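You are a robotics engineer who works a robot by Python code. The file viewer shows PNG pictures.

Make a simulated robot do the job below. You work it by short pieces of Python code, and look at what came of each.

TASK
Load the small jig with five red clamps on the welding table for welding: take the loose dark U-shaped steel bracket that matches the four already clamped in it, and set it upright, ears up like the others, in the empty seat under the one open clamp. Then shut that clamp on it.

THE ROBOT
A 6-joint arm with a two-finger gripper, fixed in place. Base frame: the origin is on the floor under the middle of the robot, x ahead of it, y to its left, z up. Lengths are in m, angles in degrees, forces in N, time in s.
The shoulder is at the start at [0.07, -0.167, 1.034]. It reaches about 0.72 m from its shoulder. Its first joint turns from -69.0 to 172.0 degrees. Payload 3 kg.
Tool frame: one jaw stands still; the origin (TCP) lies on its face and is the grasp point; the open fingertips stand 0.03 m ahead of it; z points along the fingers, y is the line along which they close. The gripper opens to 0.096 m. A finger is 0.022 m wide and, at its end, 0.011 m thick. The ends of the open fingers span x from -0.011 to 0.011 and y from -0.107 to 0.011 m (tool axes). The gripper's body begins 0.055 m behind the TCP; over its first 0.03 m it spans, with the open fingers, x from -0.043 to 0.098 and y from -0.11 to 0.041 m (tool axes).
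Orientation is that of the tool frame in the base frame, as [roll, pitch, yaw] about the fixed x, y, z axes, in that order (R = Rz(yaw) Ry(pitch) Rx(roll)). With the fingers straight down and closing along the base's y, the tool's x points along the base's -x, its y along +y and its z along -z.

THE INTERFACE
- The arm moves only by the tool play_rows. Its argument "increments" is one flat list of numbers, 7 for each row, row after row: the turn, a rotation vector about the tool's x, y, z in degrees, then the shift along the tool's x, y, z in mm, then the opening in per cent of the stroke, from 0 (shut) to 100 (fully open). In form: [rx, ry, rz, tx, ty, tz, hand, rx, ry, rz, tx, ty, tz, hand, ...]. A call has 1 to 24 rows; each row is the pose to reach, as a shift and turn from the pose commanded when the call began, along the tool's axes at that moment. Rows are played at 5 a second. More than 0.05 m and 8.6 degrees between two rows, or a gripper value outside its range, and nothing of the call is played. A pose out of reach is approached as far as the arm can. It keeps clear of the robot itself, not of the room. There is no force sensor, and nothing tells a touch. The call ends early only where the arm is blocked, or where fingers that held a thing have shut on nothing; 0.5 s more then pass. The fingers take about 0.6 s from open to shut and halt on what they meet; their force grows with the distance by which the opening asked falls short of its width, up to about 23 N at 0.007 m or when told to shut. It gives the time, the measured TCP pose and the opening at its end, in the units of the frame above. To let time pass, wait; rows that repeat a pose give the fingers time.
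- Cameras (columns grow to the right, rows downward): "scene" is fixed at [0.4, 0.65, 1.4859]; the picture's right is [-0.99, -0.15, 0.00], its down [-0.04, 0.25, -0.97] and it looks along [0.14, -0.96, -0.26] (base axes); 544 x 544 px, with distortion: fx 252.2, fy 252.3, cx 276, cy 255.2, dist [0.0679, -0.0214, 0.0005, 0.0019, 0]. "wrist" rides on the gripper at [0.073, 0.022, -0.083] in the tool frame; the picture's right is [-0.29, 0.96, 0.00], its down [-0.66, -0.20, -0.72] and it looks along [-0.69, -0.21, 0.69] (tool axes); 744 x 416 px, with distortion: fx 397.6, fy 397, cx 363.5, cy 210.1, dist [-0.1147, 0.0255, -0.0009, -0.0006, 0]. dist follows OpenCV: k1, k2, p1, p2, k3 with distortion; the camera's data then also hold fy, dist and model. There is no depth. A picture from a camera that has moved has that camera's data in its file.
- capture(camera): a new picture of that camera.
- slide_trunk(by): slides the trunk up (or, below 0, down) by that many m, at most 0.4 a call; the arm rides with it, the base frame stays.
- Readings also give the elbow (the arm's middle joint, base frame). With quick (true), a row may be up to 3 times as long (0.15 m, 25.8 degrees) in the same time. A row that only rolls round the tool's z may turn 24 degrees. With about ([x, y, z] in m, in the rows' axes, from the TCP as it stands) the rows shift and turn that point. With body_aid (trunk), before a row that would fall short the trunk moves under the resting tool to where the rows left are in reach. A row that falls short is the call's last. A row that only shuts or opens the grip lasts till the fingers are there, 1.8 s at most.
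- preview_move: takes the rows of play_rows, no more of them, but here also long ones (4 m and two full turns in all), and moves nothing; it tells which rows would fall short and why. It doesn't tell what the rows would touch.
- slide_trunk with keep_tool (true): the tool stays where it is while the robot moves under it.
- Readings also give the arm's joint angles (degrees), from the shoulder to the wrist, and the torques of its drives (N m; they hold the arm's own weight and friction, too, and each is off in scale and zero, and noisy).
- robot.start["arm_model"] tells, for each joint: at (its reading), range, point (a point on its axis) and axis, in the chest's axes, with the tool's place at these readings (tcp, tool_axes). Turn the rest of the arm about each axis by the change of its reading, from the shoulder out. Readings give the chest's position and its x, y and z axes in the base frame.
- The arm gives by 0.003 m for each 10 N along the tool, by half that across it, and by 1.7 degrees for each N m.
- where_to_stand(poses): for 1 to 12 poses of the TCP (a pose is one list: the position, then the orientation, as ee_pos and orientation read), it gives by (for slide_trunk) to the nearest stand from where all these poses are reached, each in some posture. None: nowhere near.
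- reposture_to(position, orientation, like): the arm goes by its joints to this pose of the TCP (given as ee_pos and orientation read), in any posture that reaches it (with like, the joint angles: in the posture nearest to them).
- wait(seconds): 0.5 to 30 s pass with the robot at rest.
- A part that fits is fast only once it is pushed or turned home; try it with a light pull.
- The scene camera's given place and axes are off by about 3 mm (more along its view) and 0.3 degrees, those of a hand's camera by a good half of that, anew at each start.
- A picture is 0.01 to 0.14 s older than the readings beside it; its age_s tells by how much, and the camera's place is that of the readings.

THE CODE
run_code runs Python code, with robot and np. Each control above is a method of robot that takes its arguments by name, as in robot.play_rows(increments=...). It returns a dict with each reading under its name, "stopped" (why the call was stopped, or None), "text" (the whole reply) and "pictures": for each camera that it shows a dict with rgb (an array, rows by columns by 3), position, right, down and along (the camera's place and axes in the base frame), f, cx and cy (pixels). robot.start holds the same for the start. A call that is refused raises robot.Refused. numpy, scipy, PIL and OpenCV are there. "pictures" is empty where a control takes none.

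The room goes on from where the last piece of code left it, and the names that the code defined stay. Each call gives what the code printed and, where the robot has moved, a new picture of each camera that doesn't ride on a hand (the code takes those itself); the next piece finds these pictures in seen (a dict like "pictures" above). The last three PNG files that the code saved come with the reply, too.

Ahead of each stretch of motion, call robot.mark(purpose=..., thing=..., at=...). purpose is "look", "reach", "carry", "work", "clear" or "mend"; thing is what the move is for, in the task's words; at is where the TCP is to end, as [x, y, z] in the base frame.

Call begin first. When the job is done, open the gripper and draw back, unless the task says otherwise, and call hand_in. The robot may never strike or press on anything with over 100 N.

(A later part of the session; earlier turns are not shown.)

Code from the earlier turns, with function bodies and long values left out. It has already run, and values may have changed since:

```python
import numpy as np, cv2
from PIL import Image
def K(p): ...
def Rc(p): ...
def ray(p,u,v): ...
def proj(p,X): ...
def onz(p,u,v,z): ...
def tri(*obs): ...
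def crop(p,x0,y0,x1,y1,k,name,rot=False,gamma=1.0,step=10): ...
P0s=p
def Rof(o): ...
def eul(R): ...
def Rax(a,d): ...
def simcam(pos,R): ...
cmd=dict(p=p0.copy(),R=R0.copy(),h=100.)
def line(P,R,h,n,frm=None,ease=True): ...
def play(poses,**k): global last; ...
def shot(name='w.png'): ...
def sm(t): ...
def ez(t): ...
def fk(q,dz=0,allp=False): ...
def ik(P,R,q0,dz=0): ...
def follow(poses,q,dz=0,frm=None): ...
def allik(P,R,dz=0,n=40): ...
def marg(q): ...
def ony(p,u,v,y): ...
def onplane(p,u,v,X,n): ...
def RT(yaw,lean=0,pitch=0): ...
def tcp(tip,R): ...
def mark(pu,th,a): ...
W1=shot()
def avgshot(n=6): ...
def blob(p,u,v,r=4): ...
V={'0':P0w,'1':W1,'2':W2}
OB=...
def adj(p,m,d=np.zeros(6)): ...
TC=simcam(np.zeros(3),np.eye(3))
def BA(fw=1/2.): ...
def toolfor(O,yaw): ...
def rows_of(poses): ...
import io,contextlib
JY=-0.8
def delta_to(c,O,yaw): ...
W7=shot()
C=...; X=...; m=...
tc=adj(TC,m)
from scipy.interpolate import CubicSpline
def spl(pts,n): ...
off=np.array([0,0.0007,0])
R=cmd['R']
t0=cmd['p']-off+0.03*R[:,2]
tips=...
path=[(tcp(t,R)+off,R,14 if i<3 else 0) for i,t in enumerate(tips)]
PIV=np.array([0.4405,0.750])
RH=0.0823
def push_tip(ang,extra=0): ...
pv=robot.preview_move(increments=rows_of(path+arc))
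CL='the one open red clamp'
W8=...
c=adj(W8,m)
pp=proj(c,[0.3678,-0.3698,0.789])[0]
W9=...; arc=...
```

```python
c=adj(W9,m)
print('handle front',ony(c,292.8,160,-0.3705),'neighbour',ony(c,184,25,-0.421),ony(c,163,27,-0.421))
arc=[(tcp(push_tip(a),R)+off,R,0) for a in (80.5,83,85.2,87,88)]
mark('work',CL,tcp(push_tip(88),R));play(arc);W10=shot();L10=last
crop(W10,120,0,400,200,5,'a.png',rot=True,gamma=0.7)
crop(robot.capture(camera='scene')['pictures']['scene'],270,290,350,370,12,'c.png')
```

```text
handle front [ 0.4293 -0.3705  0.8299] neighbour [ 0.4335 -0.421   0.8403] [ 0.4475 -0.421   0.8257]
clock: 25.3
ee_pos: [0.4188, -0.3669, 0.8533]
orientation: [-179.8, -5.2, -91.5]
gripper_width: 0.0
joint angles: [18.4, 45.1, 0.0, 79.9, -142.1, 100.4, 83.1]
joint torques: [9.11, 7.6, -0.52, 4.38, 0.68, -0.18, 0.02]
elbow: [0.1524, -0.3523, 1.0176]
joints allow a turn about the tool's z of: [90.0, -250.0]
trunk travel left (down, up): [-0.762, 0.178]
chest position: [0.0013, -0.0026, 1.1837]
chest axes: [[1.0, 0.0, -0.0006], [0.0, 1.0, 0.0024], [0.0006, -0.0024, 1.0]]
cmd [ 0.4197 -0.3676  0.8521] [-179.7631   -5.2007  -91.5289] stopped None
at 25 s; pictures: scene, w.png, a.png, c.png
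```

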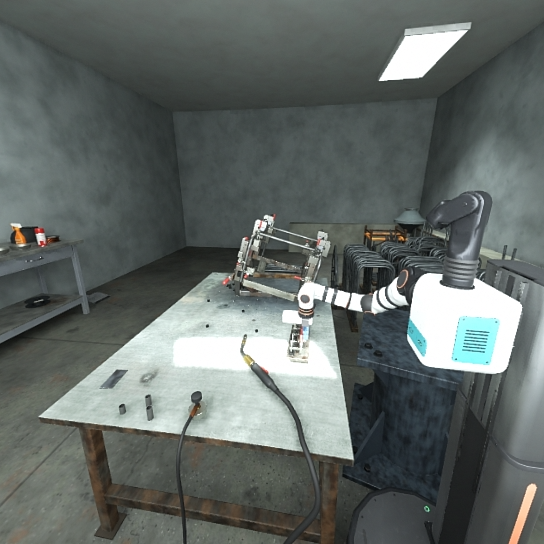

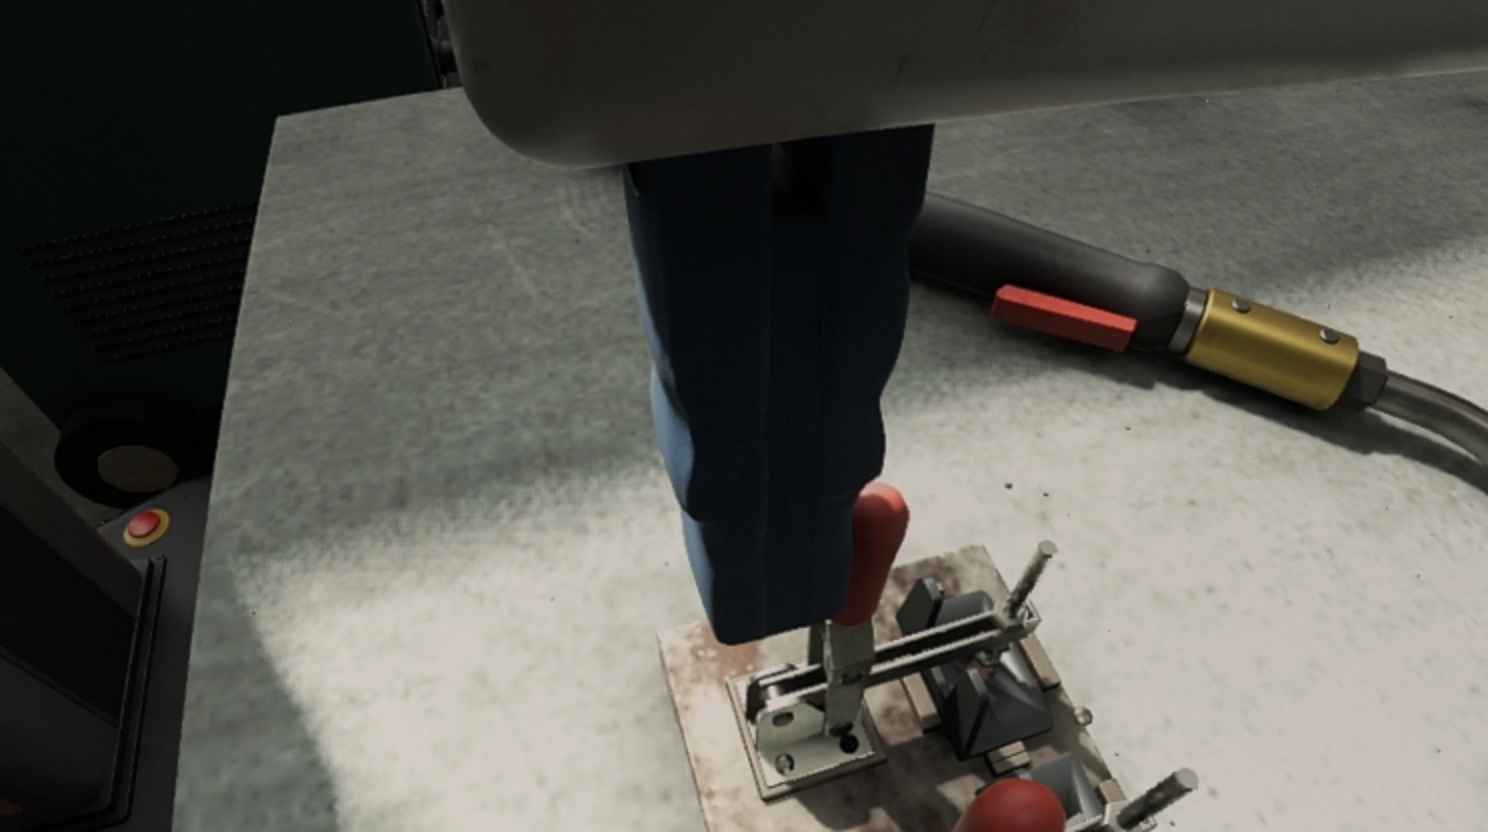

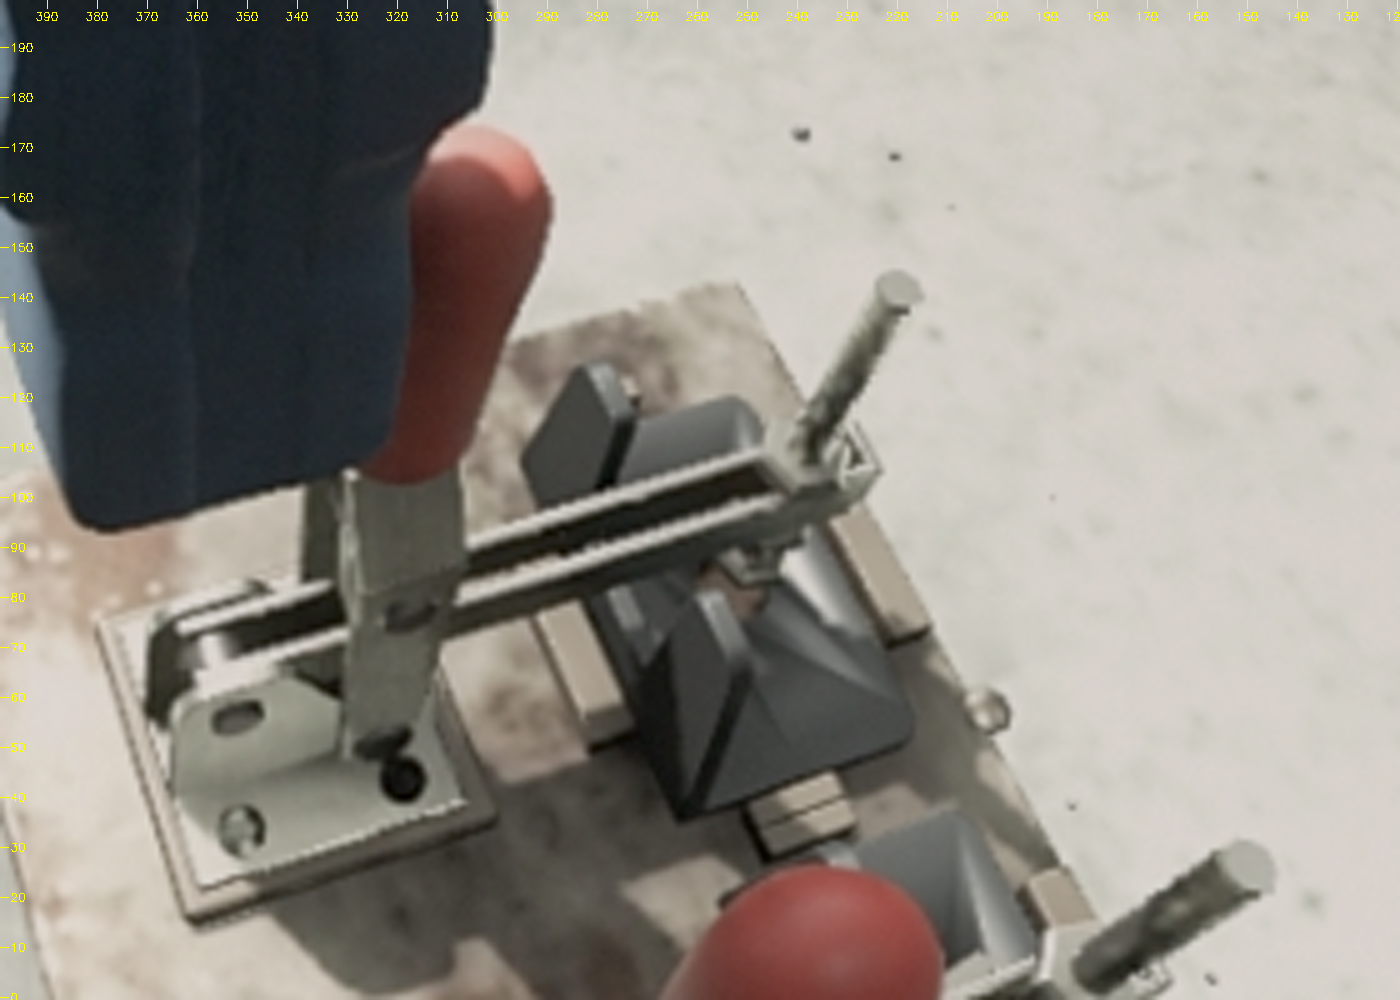

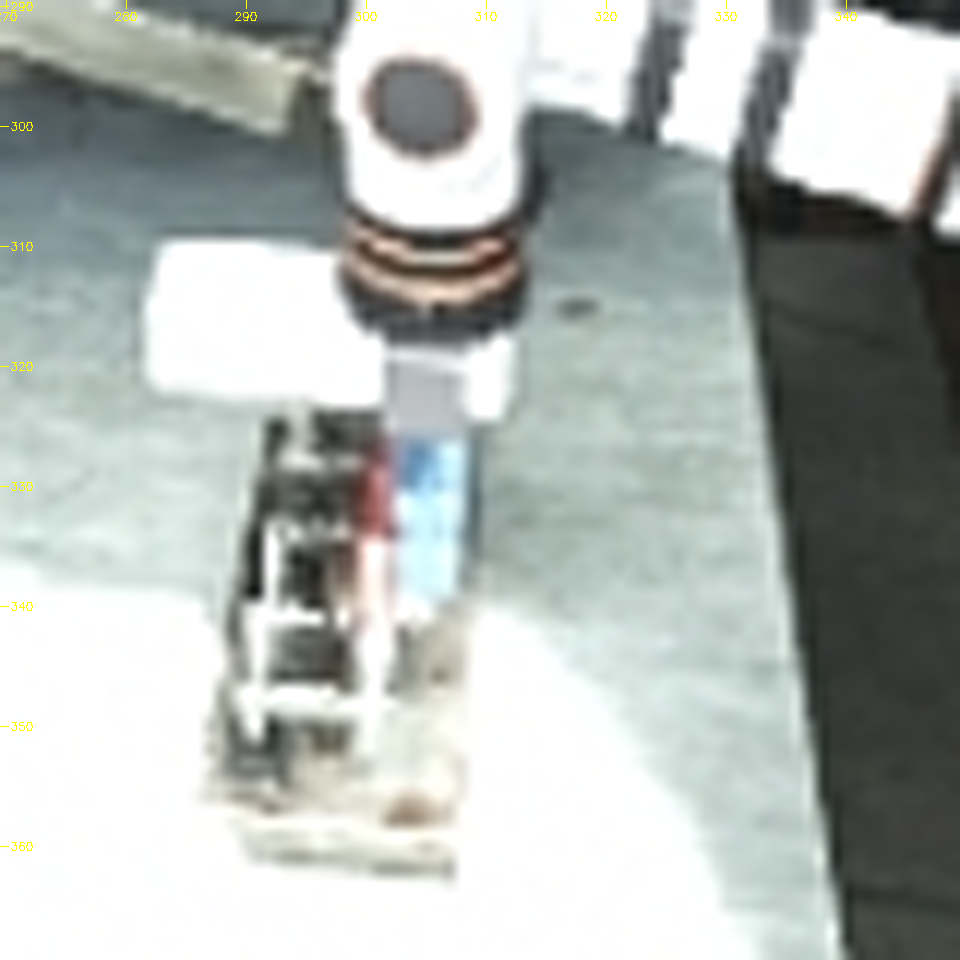

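```python
V['10']=W10;V['9']=W9
OB['ball']['10']=(201.5,57.3);OB['scr3']['10']=(318.8,43.7);OB['mid']['10']=(233,45);OB['mid1']['10']=(250,38.3);OB['f1o']['10']=(213.3,74.7);OB['n1o']['10']=(281.7,50.3);OB['s1']['10']=blob(W10,239,172.5,3);OB['s3']['10']=blob(W10,179.7,201.3,3)
OB['ball']['9']=(178.5,67);OB['scr3']['9']=(292.8,54);OB['s1']['9']=blob(W9,221.5,179.7,3);OB['s3']['9']=blob(W9,163.5,207.3,3)
with contextlib.redirect_stdout(io.StringIO()) as f_: m,C,X=BA()
print([l for l in f_.getvalue().split('\n') if l.startswith(('10','9','scr3','mid ','s1'))])
c=C['10']
print('mine front',onz(c,289,158,0.832),'neigh front',onz(c,211,5,0.832))
print('mine centre',onz(c,305,159,0.832),'neigh centre',onz(c,236,3,0.832))
for z in (0.80,0.802): print('spindles',onz(c,219.7,141.3,z),onz(c,150,25.7,z))
print(ony(c,219.7,141.3,-0.3712),ony(c,150,25.7,-0.4218))
print('pins',ony(c,323,50.5,-0.3795),ony(c,317.3,76.3,-0.3795))
print('before',onz(C['9'],292.8,160,0.8305),onz(C['9'],163,27,0.832))
```

```text
['10 [ 0.49  0.49  0.26  0.08 -0.1   0.05]', '9 [-0.28 -0.33 -0.28 -0.05  0.06  0.  ]', "s1 [ 0.5338 -0.3088  0.7195] {'1': [0.1, -0.0], '2': [-0.2, 0.2], '3': [0.3, -0.2], '5': [-0.0, 0.1], '10': [0.1, -0.1], '9': [0.1, -0.1]}", "mid [ 0.4813 -0.3934  0.7439] {'1': [-0.4, 0.1], '4': [-0.1, 0.2], '5': [-0.2, 0.1], '10': [0.3, -0.3]}", "scr3 [ 0.4402 -0.3803  0.7456] {'4': [0.2, 0.2], '5': [-0.2, -0.1], '10': [0.1, 0.0], '9': [-0.1, -0.3]}"]
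mine front [ 0.4431 -0.3724  0.832 ] neigh front [ 0.4422 -0.4225  0.832 ]
mine centre [ 0.4382 -0.3704  0.832 ] neigh centre [ 0.4357 -0.4206  0.832 ]
spindles [ 0.4823 -0.3711  0.8   ] [ 0.4812 -0.4211  0.8   ]
spindles [ 0.481  -0.3719  0.802 ] [ 0.4799 -0.4213  0.802 ]
[ 0.4821 -0.3712  0.8003] [ 0.476  -0.4218  0.8083]
pins [ 0.4371 -0.3795  0.7557] [ 0.4359 -0.3795  0.7868]
before [ 0.4286 -0.3714  0.8305] [ 0.4433 -0.422   0.832 ]
at 25 s; pictures: none, as the robot has not moved
```

```python
t0=cmd['p']-off+0.03*R[:,2]
tips=spl([t0,t0+[-0.015,0,0.012],t0+[-0.04,-0.004,0.042],t0+[-0.075,-0.012,0.066]],8)
hs=[0 if t[2]<0.858 else None for t in tips];k=hs.count(None);hs=[0]*(8-k)+list(np.linspace(100/k,100,k))
path=[(tcp(t,R)+off,R,h) for t,h in zip(tips,hs)];print(np.array(tips),hs)
pv=robot.preview_move(increments=rows_of(path));print(pv['text'])
if 'every row' in pv['text']:
    mark('clear',CL,path[-1][0]);play(path);W11=shot()
    crop(W11,100,0,340,170,6,'a.png',rot=True,gamma=0.7)
    crop(robot.capture(camera='scene')['pictures']['scene'],270,290,350,370,12,'c.png')
```

```text
[[ 0.4128 -0.3709  0.8274]
 [ 0.4037 -0.3711  0.8353]
 [ 0.3943 -0.372   0.8463]
 [ 0.3847 -0.3739  0.8586]
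 [ 0.374  -0.3764  0.8696]
 [ 0.3625 -0.379   0.8779]
 [ 0.3522 -0.3813  0.8841]
 [ 0.3447 -0.383   0.8882]] [0, 0, 0, np.float64(20.0), np.float64(40.0), np.float64(60.0), np.float64(80.0), np.float64(100.0)]
every row is in reach
clock: 27.4
ee_pos: [0.3454, -0.3793, 0.919]
orientation: [-179.8, -5.4, -91.6]
gripper_width: 0.0959
joint angles: [-6.6, 81.5, 0.0, 98.6, -104.9, 85.6, 100.6]
joint torques: [6.96, 9.63, -0.54, 1.04, 0.57, -0.11, -0.01]
elbow: [0.0911, -0.4279, 1.1432]
joints allow a turn about the tool's z of: [70.0, -270.0]
trunk travel left (down, up): [-0.762, 0.178]
chest position: [0.0008, -0.0028, 1.1837]
chest axes: [[1.0, 0.0, -0.0002], [0.0, 1.0, 0.0026], [0.0002, -0.0026, 1.0]]
cmd [ 0.3447 -0.3796  0.9181] [-179.7631   -5.2007  -91.5289] stopped None
at 27 s; pictures: scene, w.png, a.png, c.png
```

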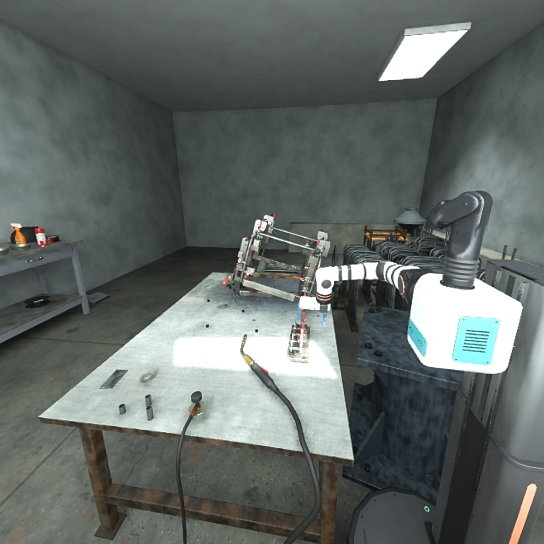

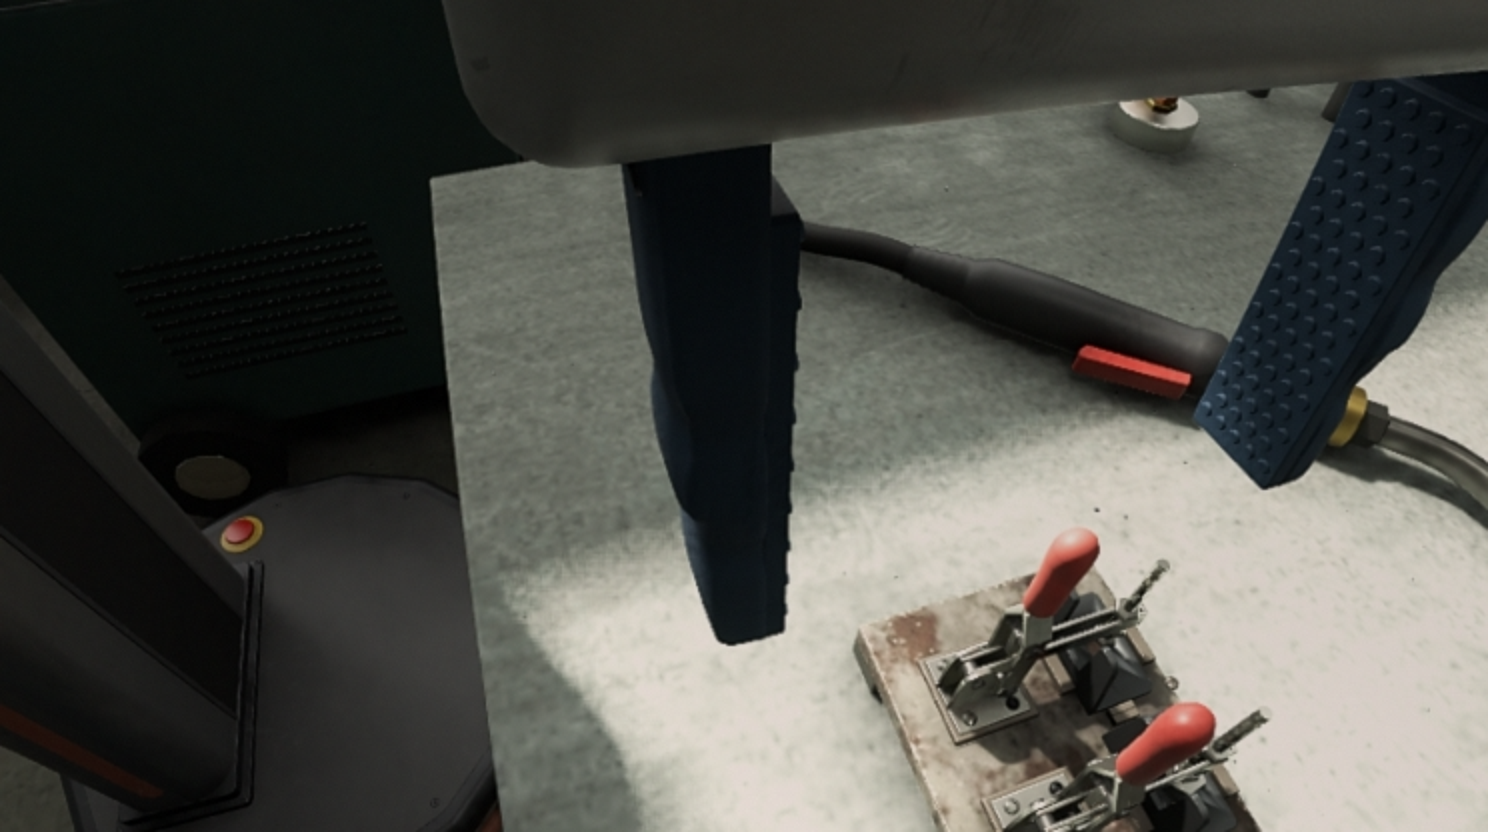

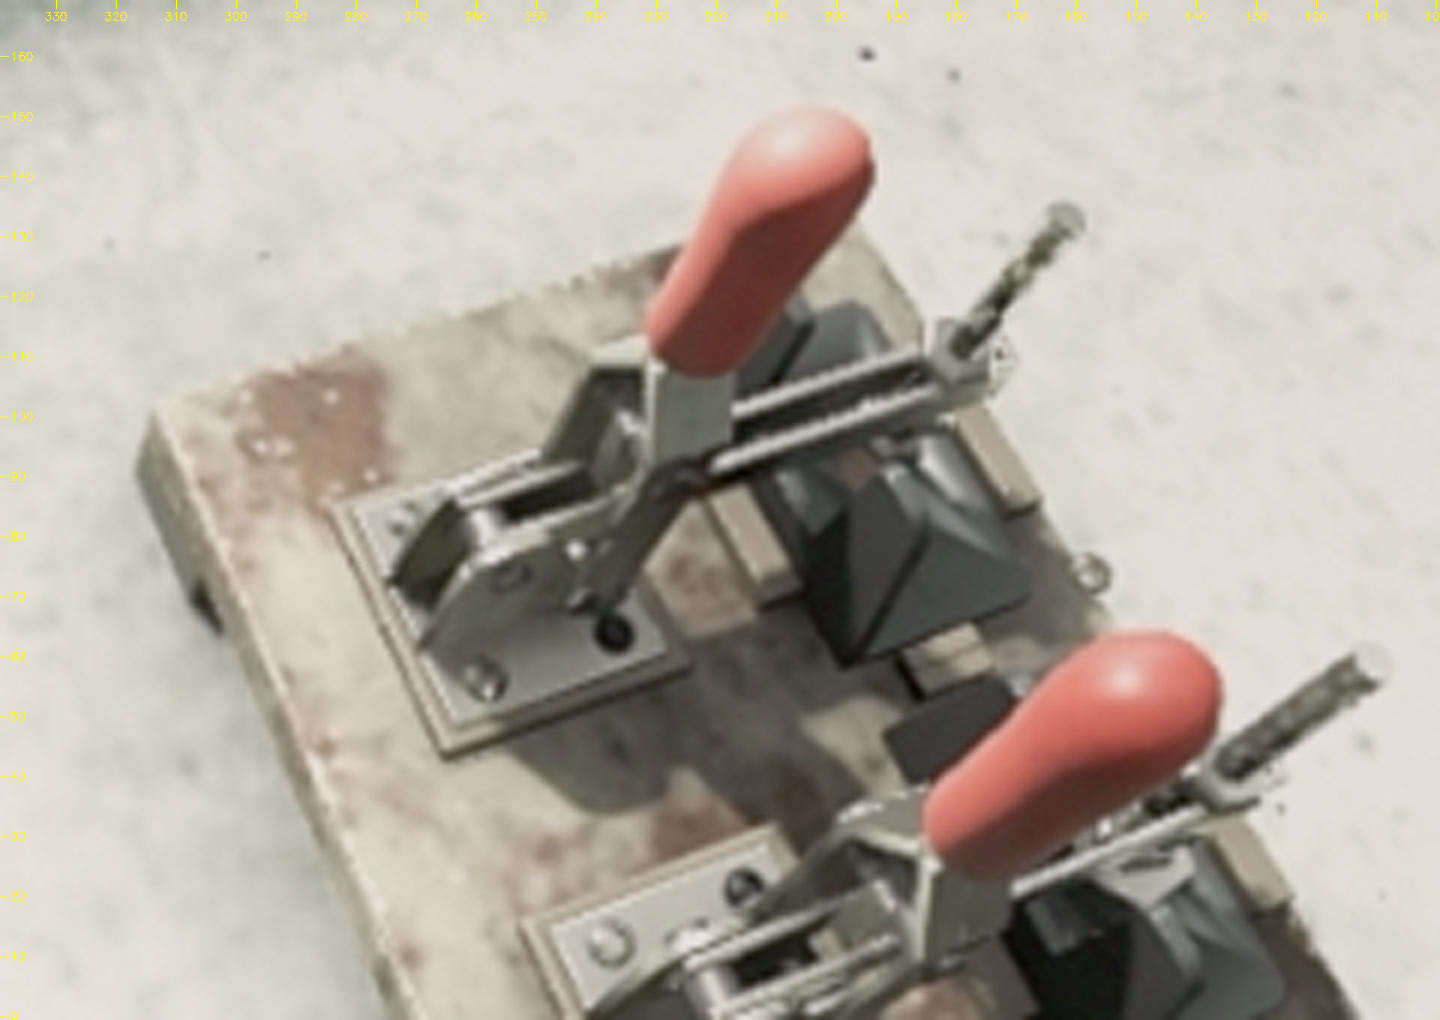

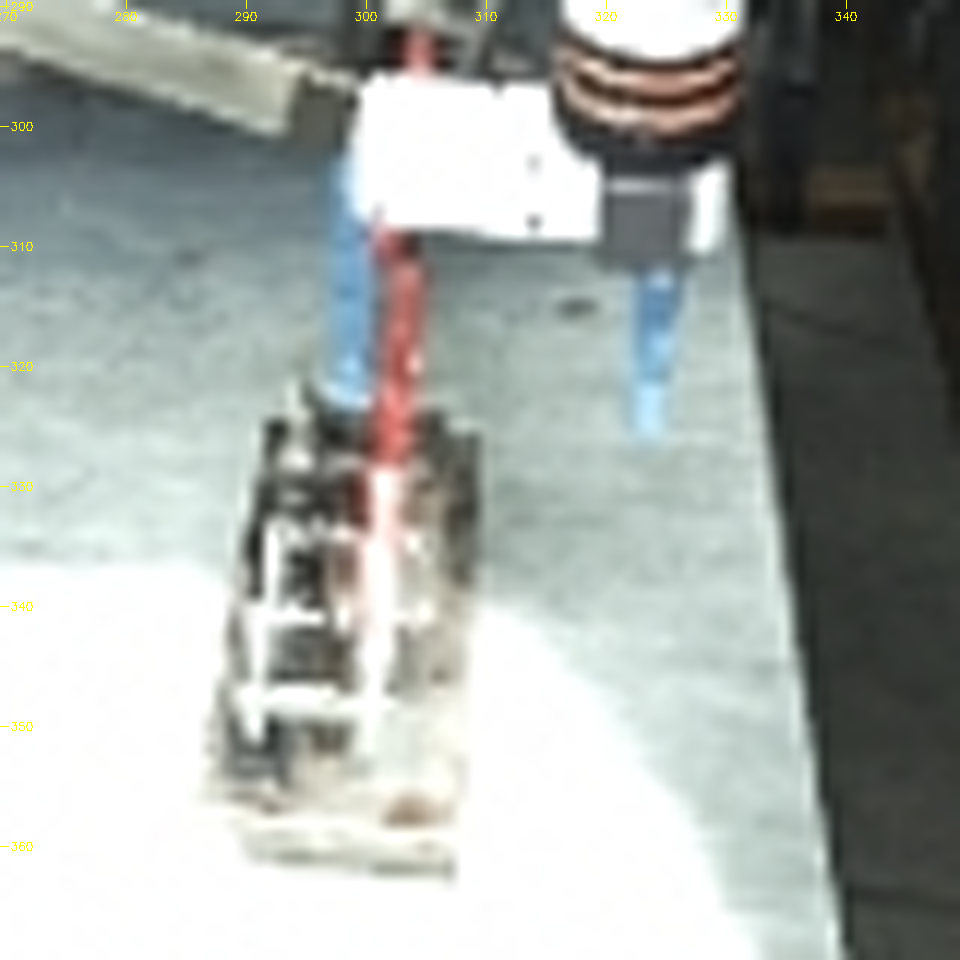

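```python
V['11']=W11
OB['ball']['11']=(157.7,74);OB['scr3']['11']=(237,63.7);OB['mid']['11']=(177,65.7);OB['mid1']['11']=(189,60.5);OB['s1']['11']=blob(W11,195,160.4,3)
OB['sp1']={'10':(219.7,141.3),'11':(161.7,132.7)};OB['sp2']={'10':(150,25.7),'11':(111.5,58.7)}
with contextlib.redirect_stdout(io.StringIO()): m,C,X=BA()
c=C['11'];Rj=Rax('z',JY)
print('spindle tips',X['sp1'],X['sp2'],Rj.T@(X['sp1']-X['sp2'])*1000)
def front(box):
    a=W11['rgb'].astype(int);mk=(a[...,0]-a[...,1]>30);x0,y0,x1,y1=box;vs,us=np.nonzero(mk[y0:y1,x0:x1])
    return max((Rj.T@onz(c,u+x0,v+y0,0.833))[0] for u,v in zip(us,vs))
print('handle fronts',front((190,120,235,155)),front((130,30,180,68)))
```

```text
spindle tips [ 0.4814 -0.3718  0.8014] [ 0.482  -0.421   0.7987] [-1.3544 49.2335  2.6888]
handle fronts 0.44916141109201363 0.449277529230378
at 27 s; pictures: none, as the robot has not moved
```

```python
for k in('10','11'):
    print(k,'hole',proj(C[k],[[0.4822,-0.3712,0.7428],[0.4815,-0.4212,0.7428]]).round(1).tolist(),'sp1',proj(C[k],X['sp1']),OB['sp1'][k],'sp2',proj(C[k],X['sp2']),OB['sp2'][k],'shifted',proj(C[k],X['sp2']+Rj@[0,0.05,0]))
A11=avgshot(8)
crop(W10,205,30,305,150,10,'a.png',rot=True,gamma=0.6,step=5)
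crop(A11,100,0,235,145,9,'b.png',rot=True,gamma=0.7,step=5)
crop(W9,180,40,280,160,10,'c.png',rot=True,gamma=0.6,step=5)
```

```text
10 hole [[253.1, 83.8], [204.8, -11.4]] sp1 [[219.7196 141.1897]] (219.7, 141.3) sp2 [[150.0199  25.7258]] (150, 25.7) shifted [[219.8538 140.1091]]
11 hole [[194.6, 92.7], [155.2, 27.2]] sp1 [[161.6716 132.8655]] (161.7, 132.7) sp2 [[111.468   58.6599]] (111.5, 58.7) shifted [[162.4306 132.2515]]
at 27 s; pictures: a.png, b.png, c.png
```

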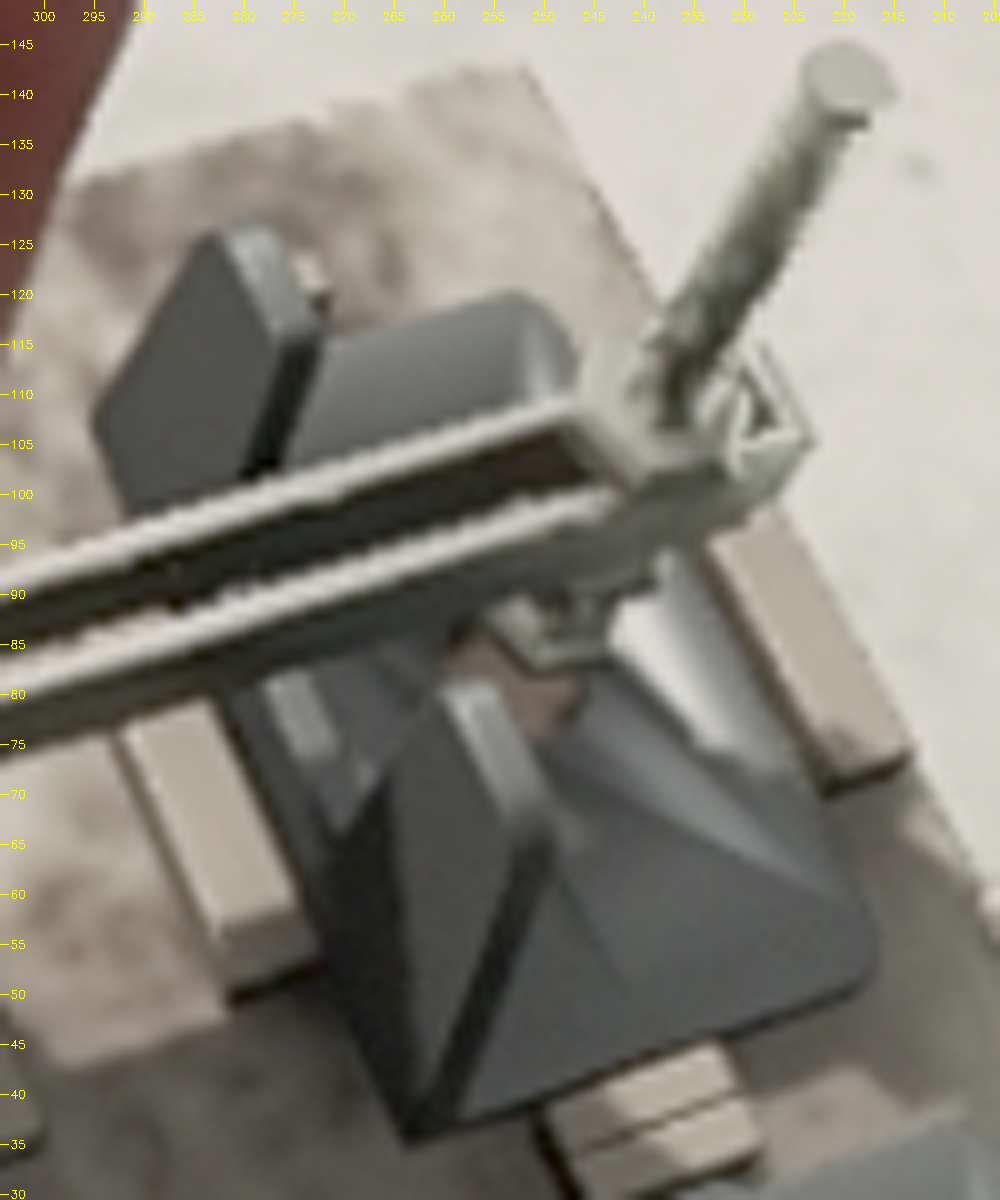

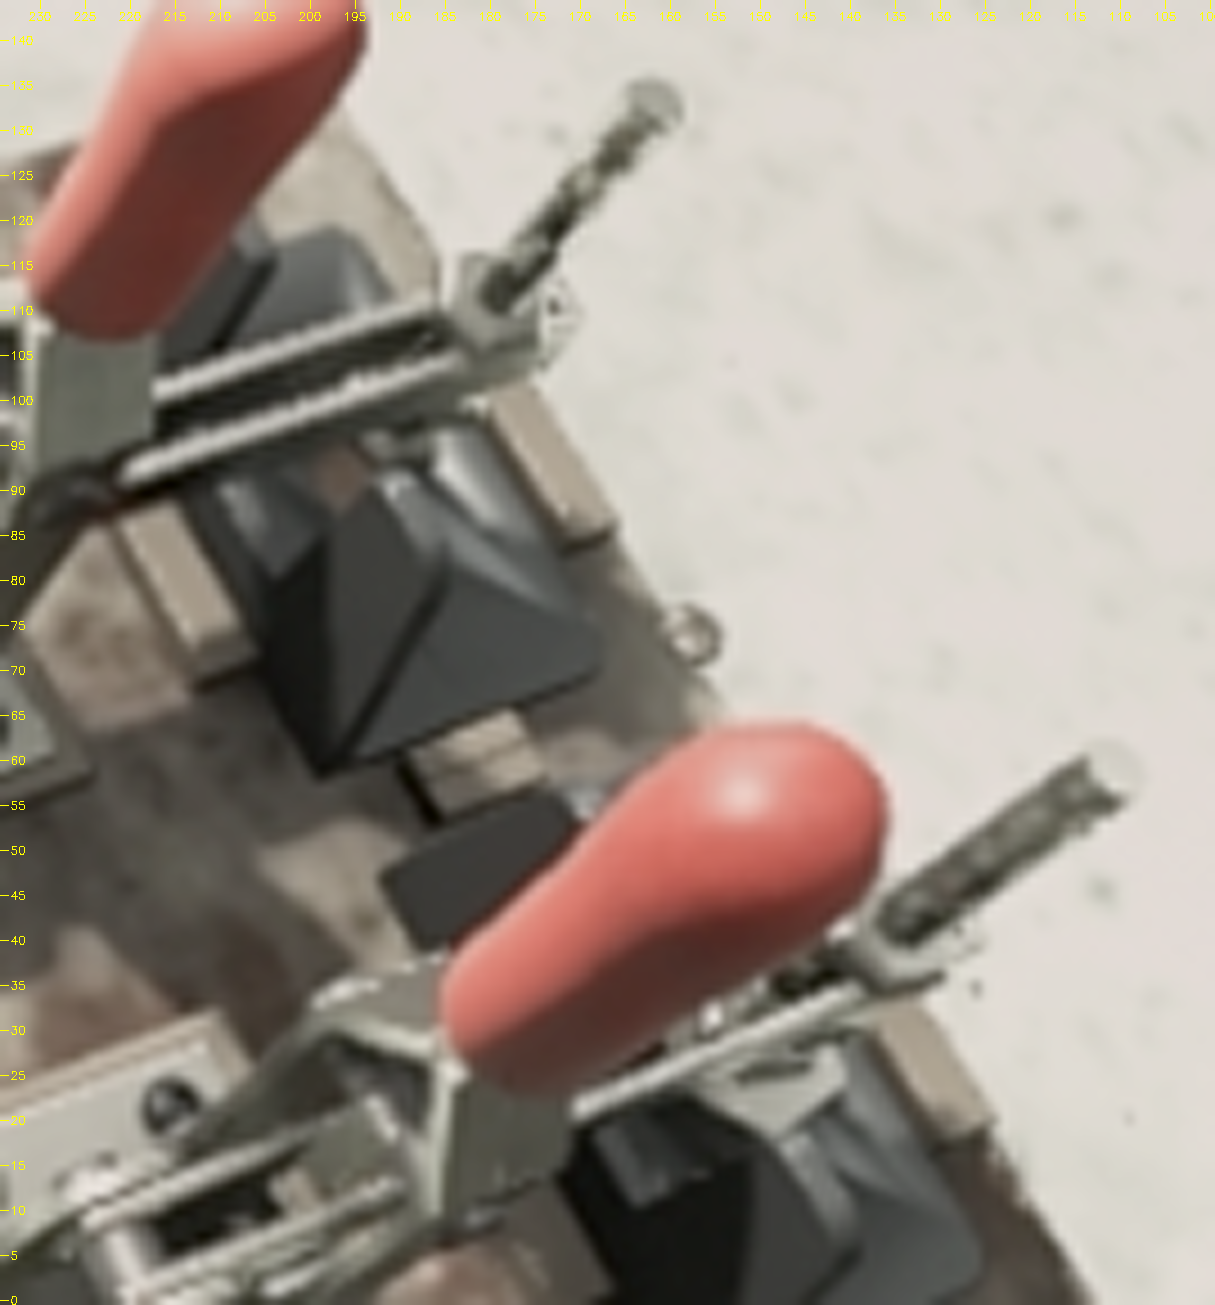

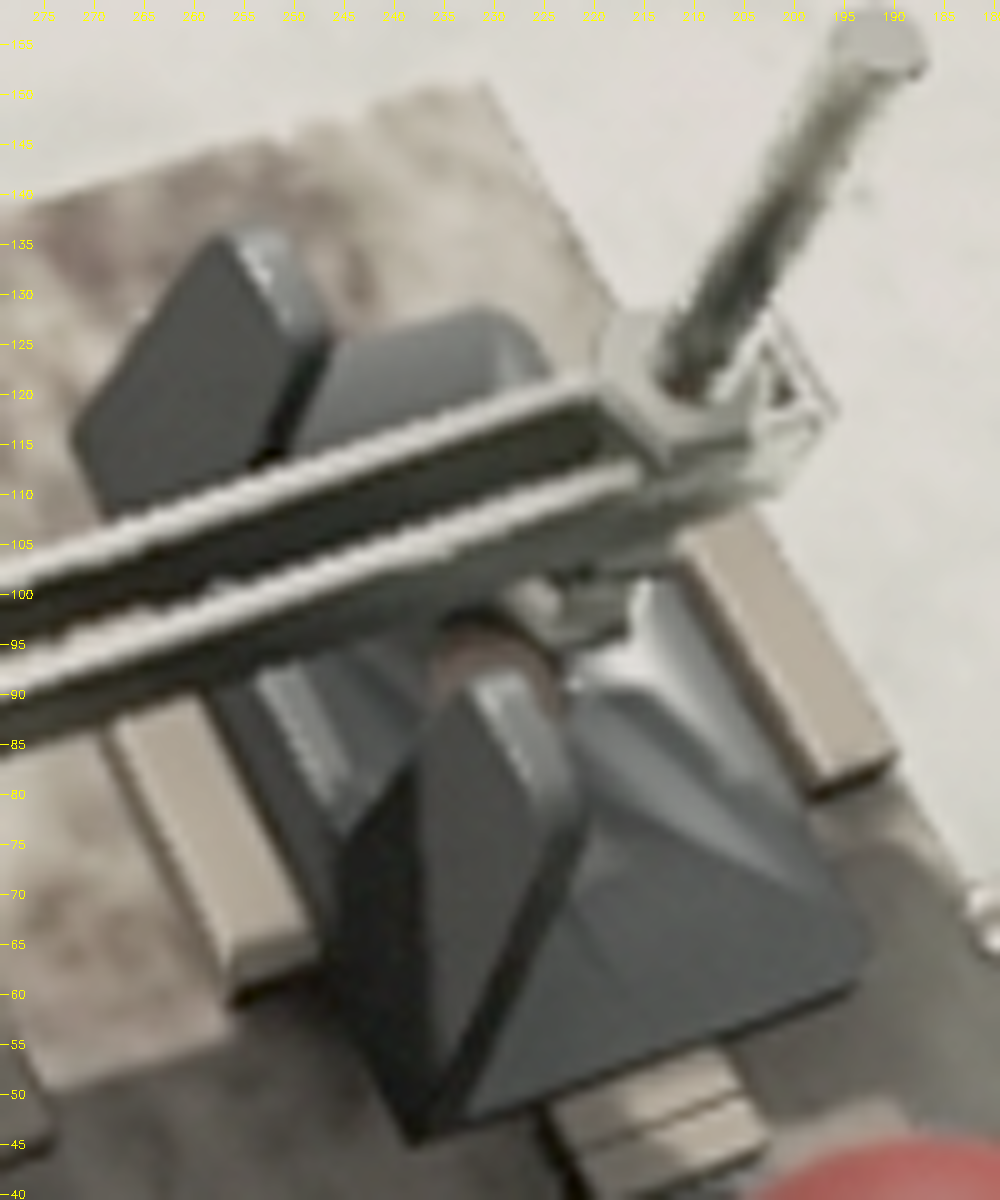

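```python
sp2,e=tri((C['1'],588,309.7),(C['10'],150,25.7),(C['11'],111,58.4));print('neighbour tip',sp2,e)
hs_=[onz(C['0'],*q,0.8325) for q in [(268.3,280),(225.5,286.7),(189.7,292.3),(156.7,297.3)]];print(np.diff(hs_,axis=0))
for pitch in (0.050,0.0504):
    y=sp2[1]+pitch;print(pitch,ony(C['10'],219.7,141.3,y),ony(C['11'],161.7,132.7,y))
print('neighbour pad top edge',ony(C['1'],568,258.5,sp2[1]+0.0035),'mine',ony(C['10'],247.5,83.8,sp2[1]+0.0502-0.0035))
crop(W1,535,230,600,320,14,'a.png',rot=True,gamma=0.6,step=5)
```

```text
neighbour tip [ 0.4813 -0.4212  0.8003] [0.6, 0.3, 0.3]
[[-0.0014 -0.0605  0.    ]
 [-0.001  -0.0543  0.    ]
 [-0.0012 -0.0535  0.    ]]
0.05 [ 0.4821 -0.3712  0.8003] [ 0.4826 -0.3712  0.7996]
0.0504 [ 0.4827 -0.3708  0.7994] [ 0.4835 -0.3708  0.7985]
neighbour pad top edge [ 0.4817 -0.4177  0.7512] mine [ 0.4815 -0.3745  0.7504]
at 27 s; pictures: a.png
```

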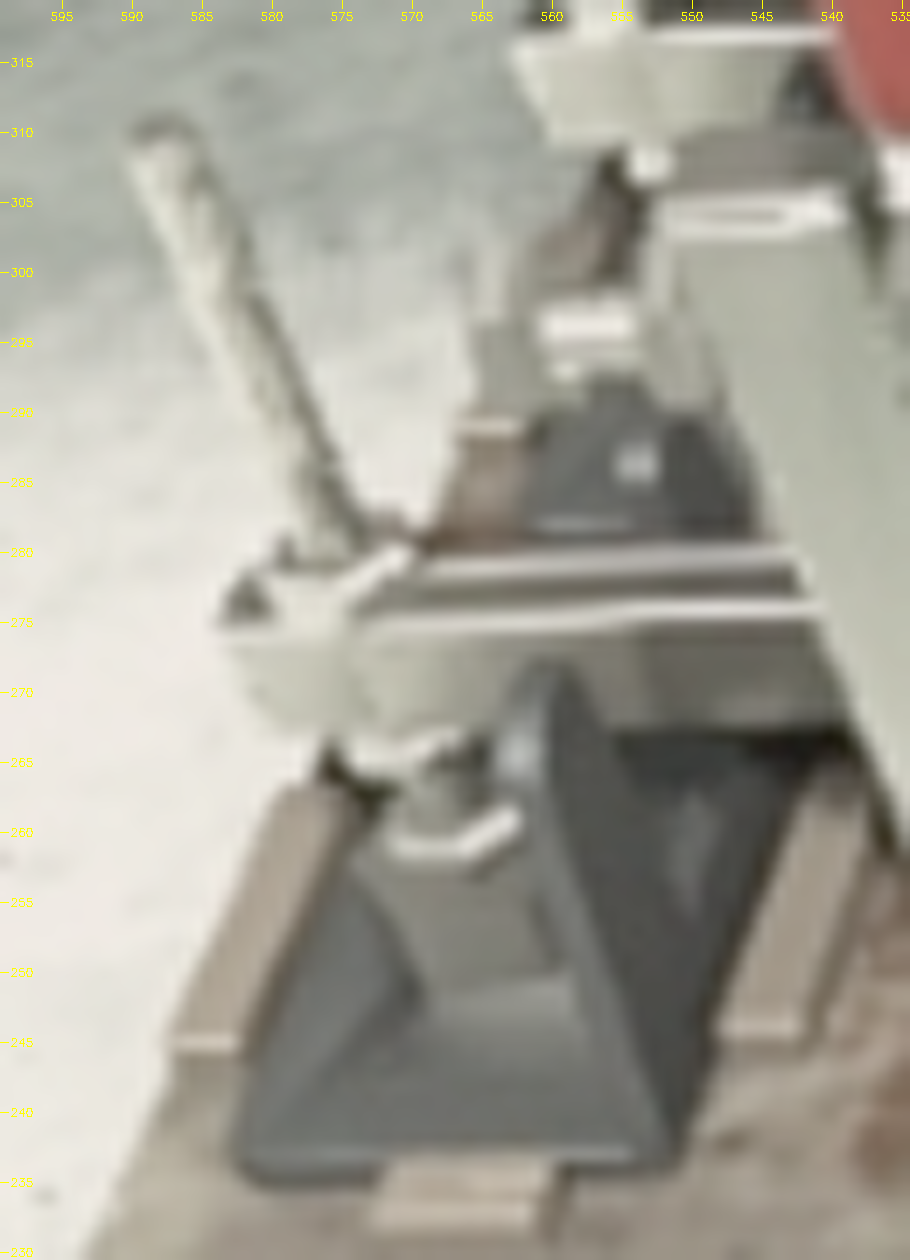

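```python
for z in (0.7428,0.7465):
    print(z,[onz(C['1'],*q,z)[:2].round(4).tolist() for q in [(574,258),(569,248),(559,249.7)]],[onz(C['11'],*q,z)[:2].round(4).tolist() for q in [(158,25),(147,18.5),(141,23)]])
crop(W8,0,40,160,230,7,'a.png',rot=True,gamma=0.6)
S=robot.capture(camera='scene')['pictures']['scene']
Image.fromarray(np.vstack([P0s['rgb'][260:470,30:370],S['rgb'][260:470,30:370]])).resize((1020,1260),Image.BICUBIC).save('b.png')
```

```text
0.7428 [[0.4928, -0.4272], [0.4844, -0.4138], [0.4761, -0.4155]] [[0.4787, -0.4216], [0.4833, -0.4279], [0.4891, -0.427]]
0.7465 [[0.4902, -0.4229], [0.482, -0.4097], [0.4738, -0.4113]] [[0.4765, -0.422], [0.481, -0.4282], [0.4867, -0.4273]]
at 27 s; pictures: a.png, b.png
```

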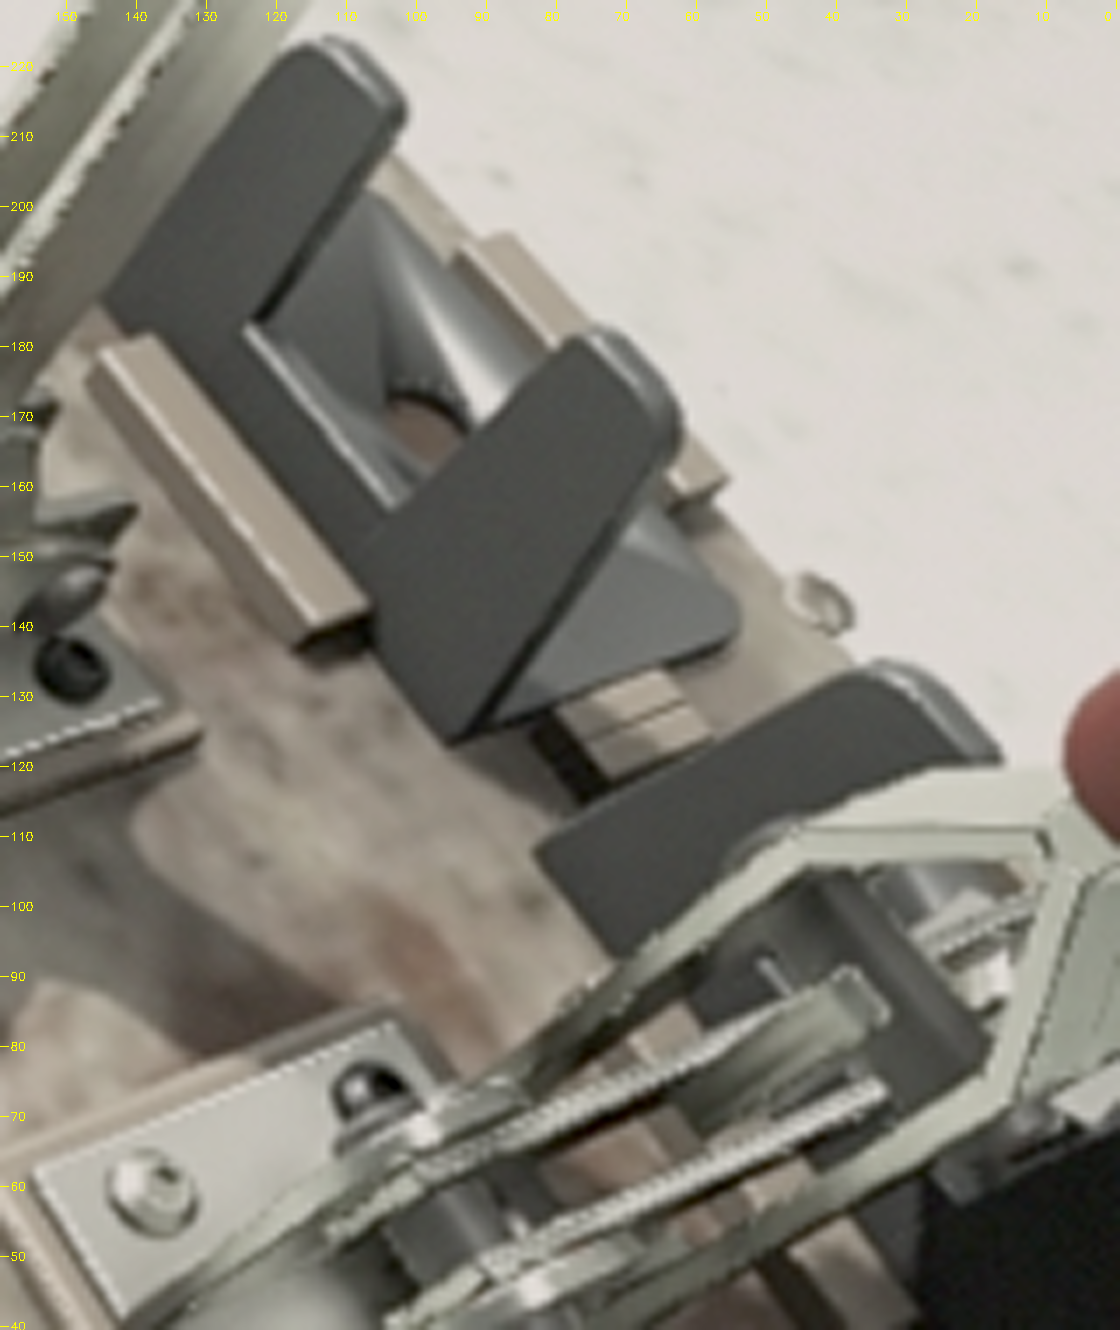

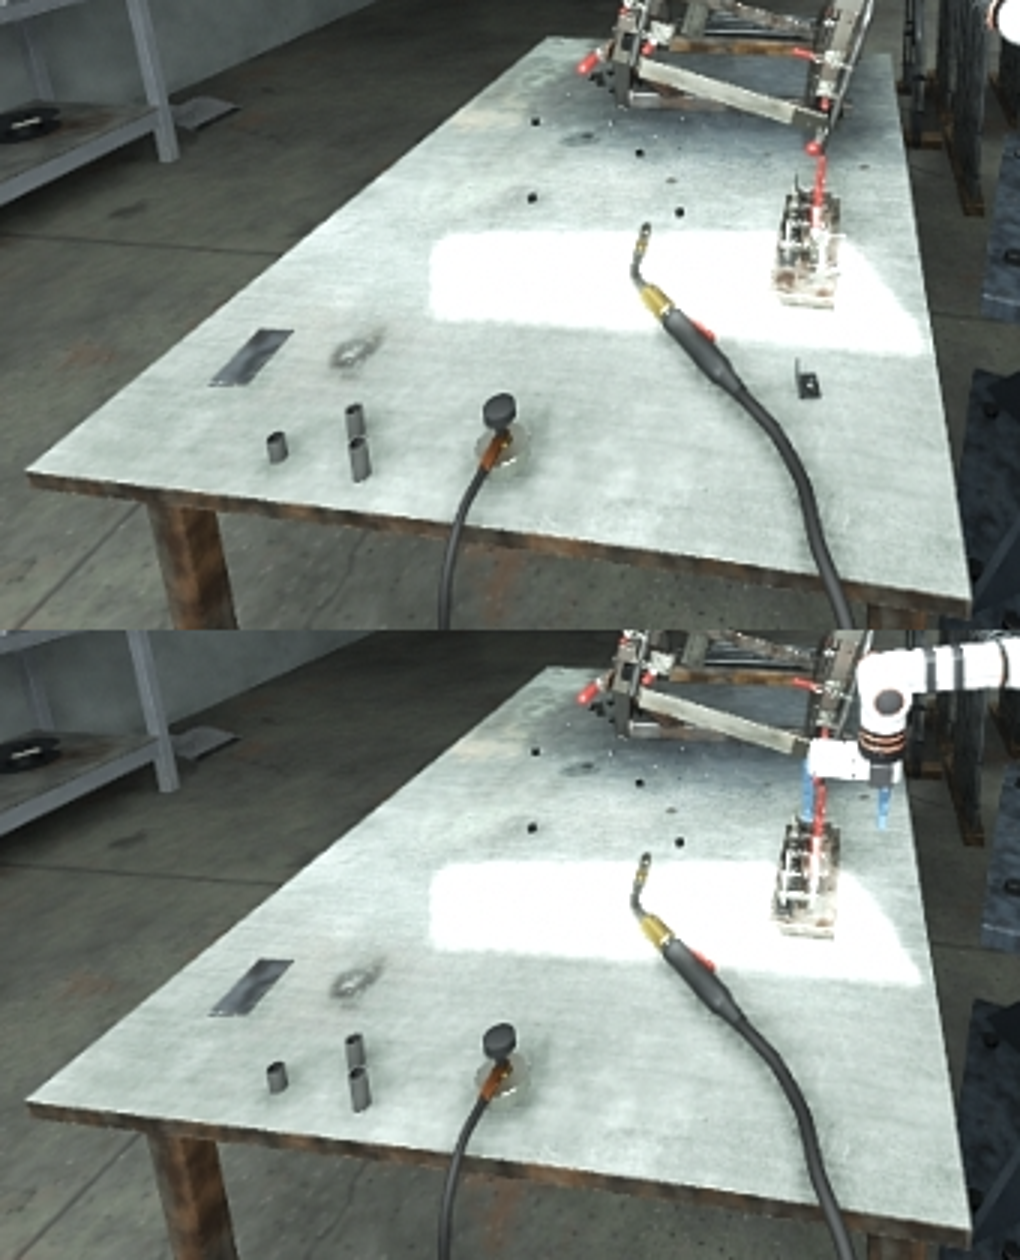

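Request:
hand_in()

```text
Handed in.
```

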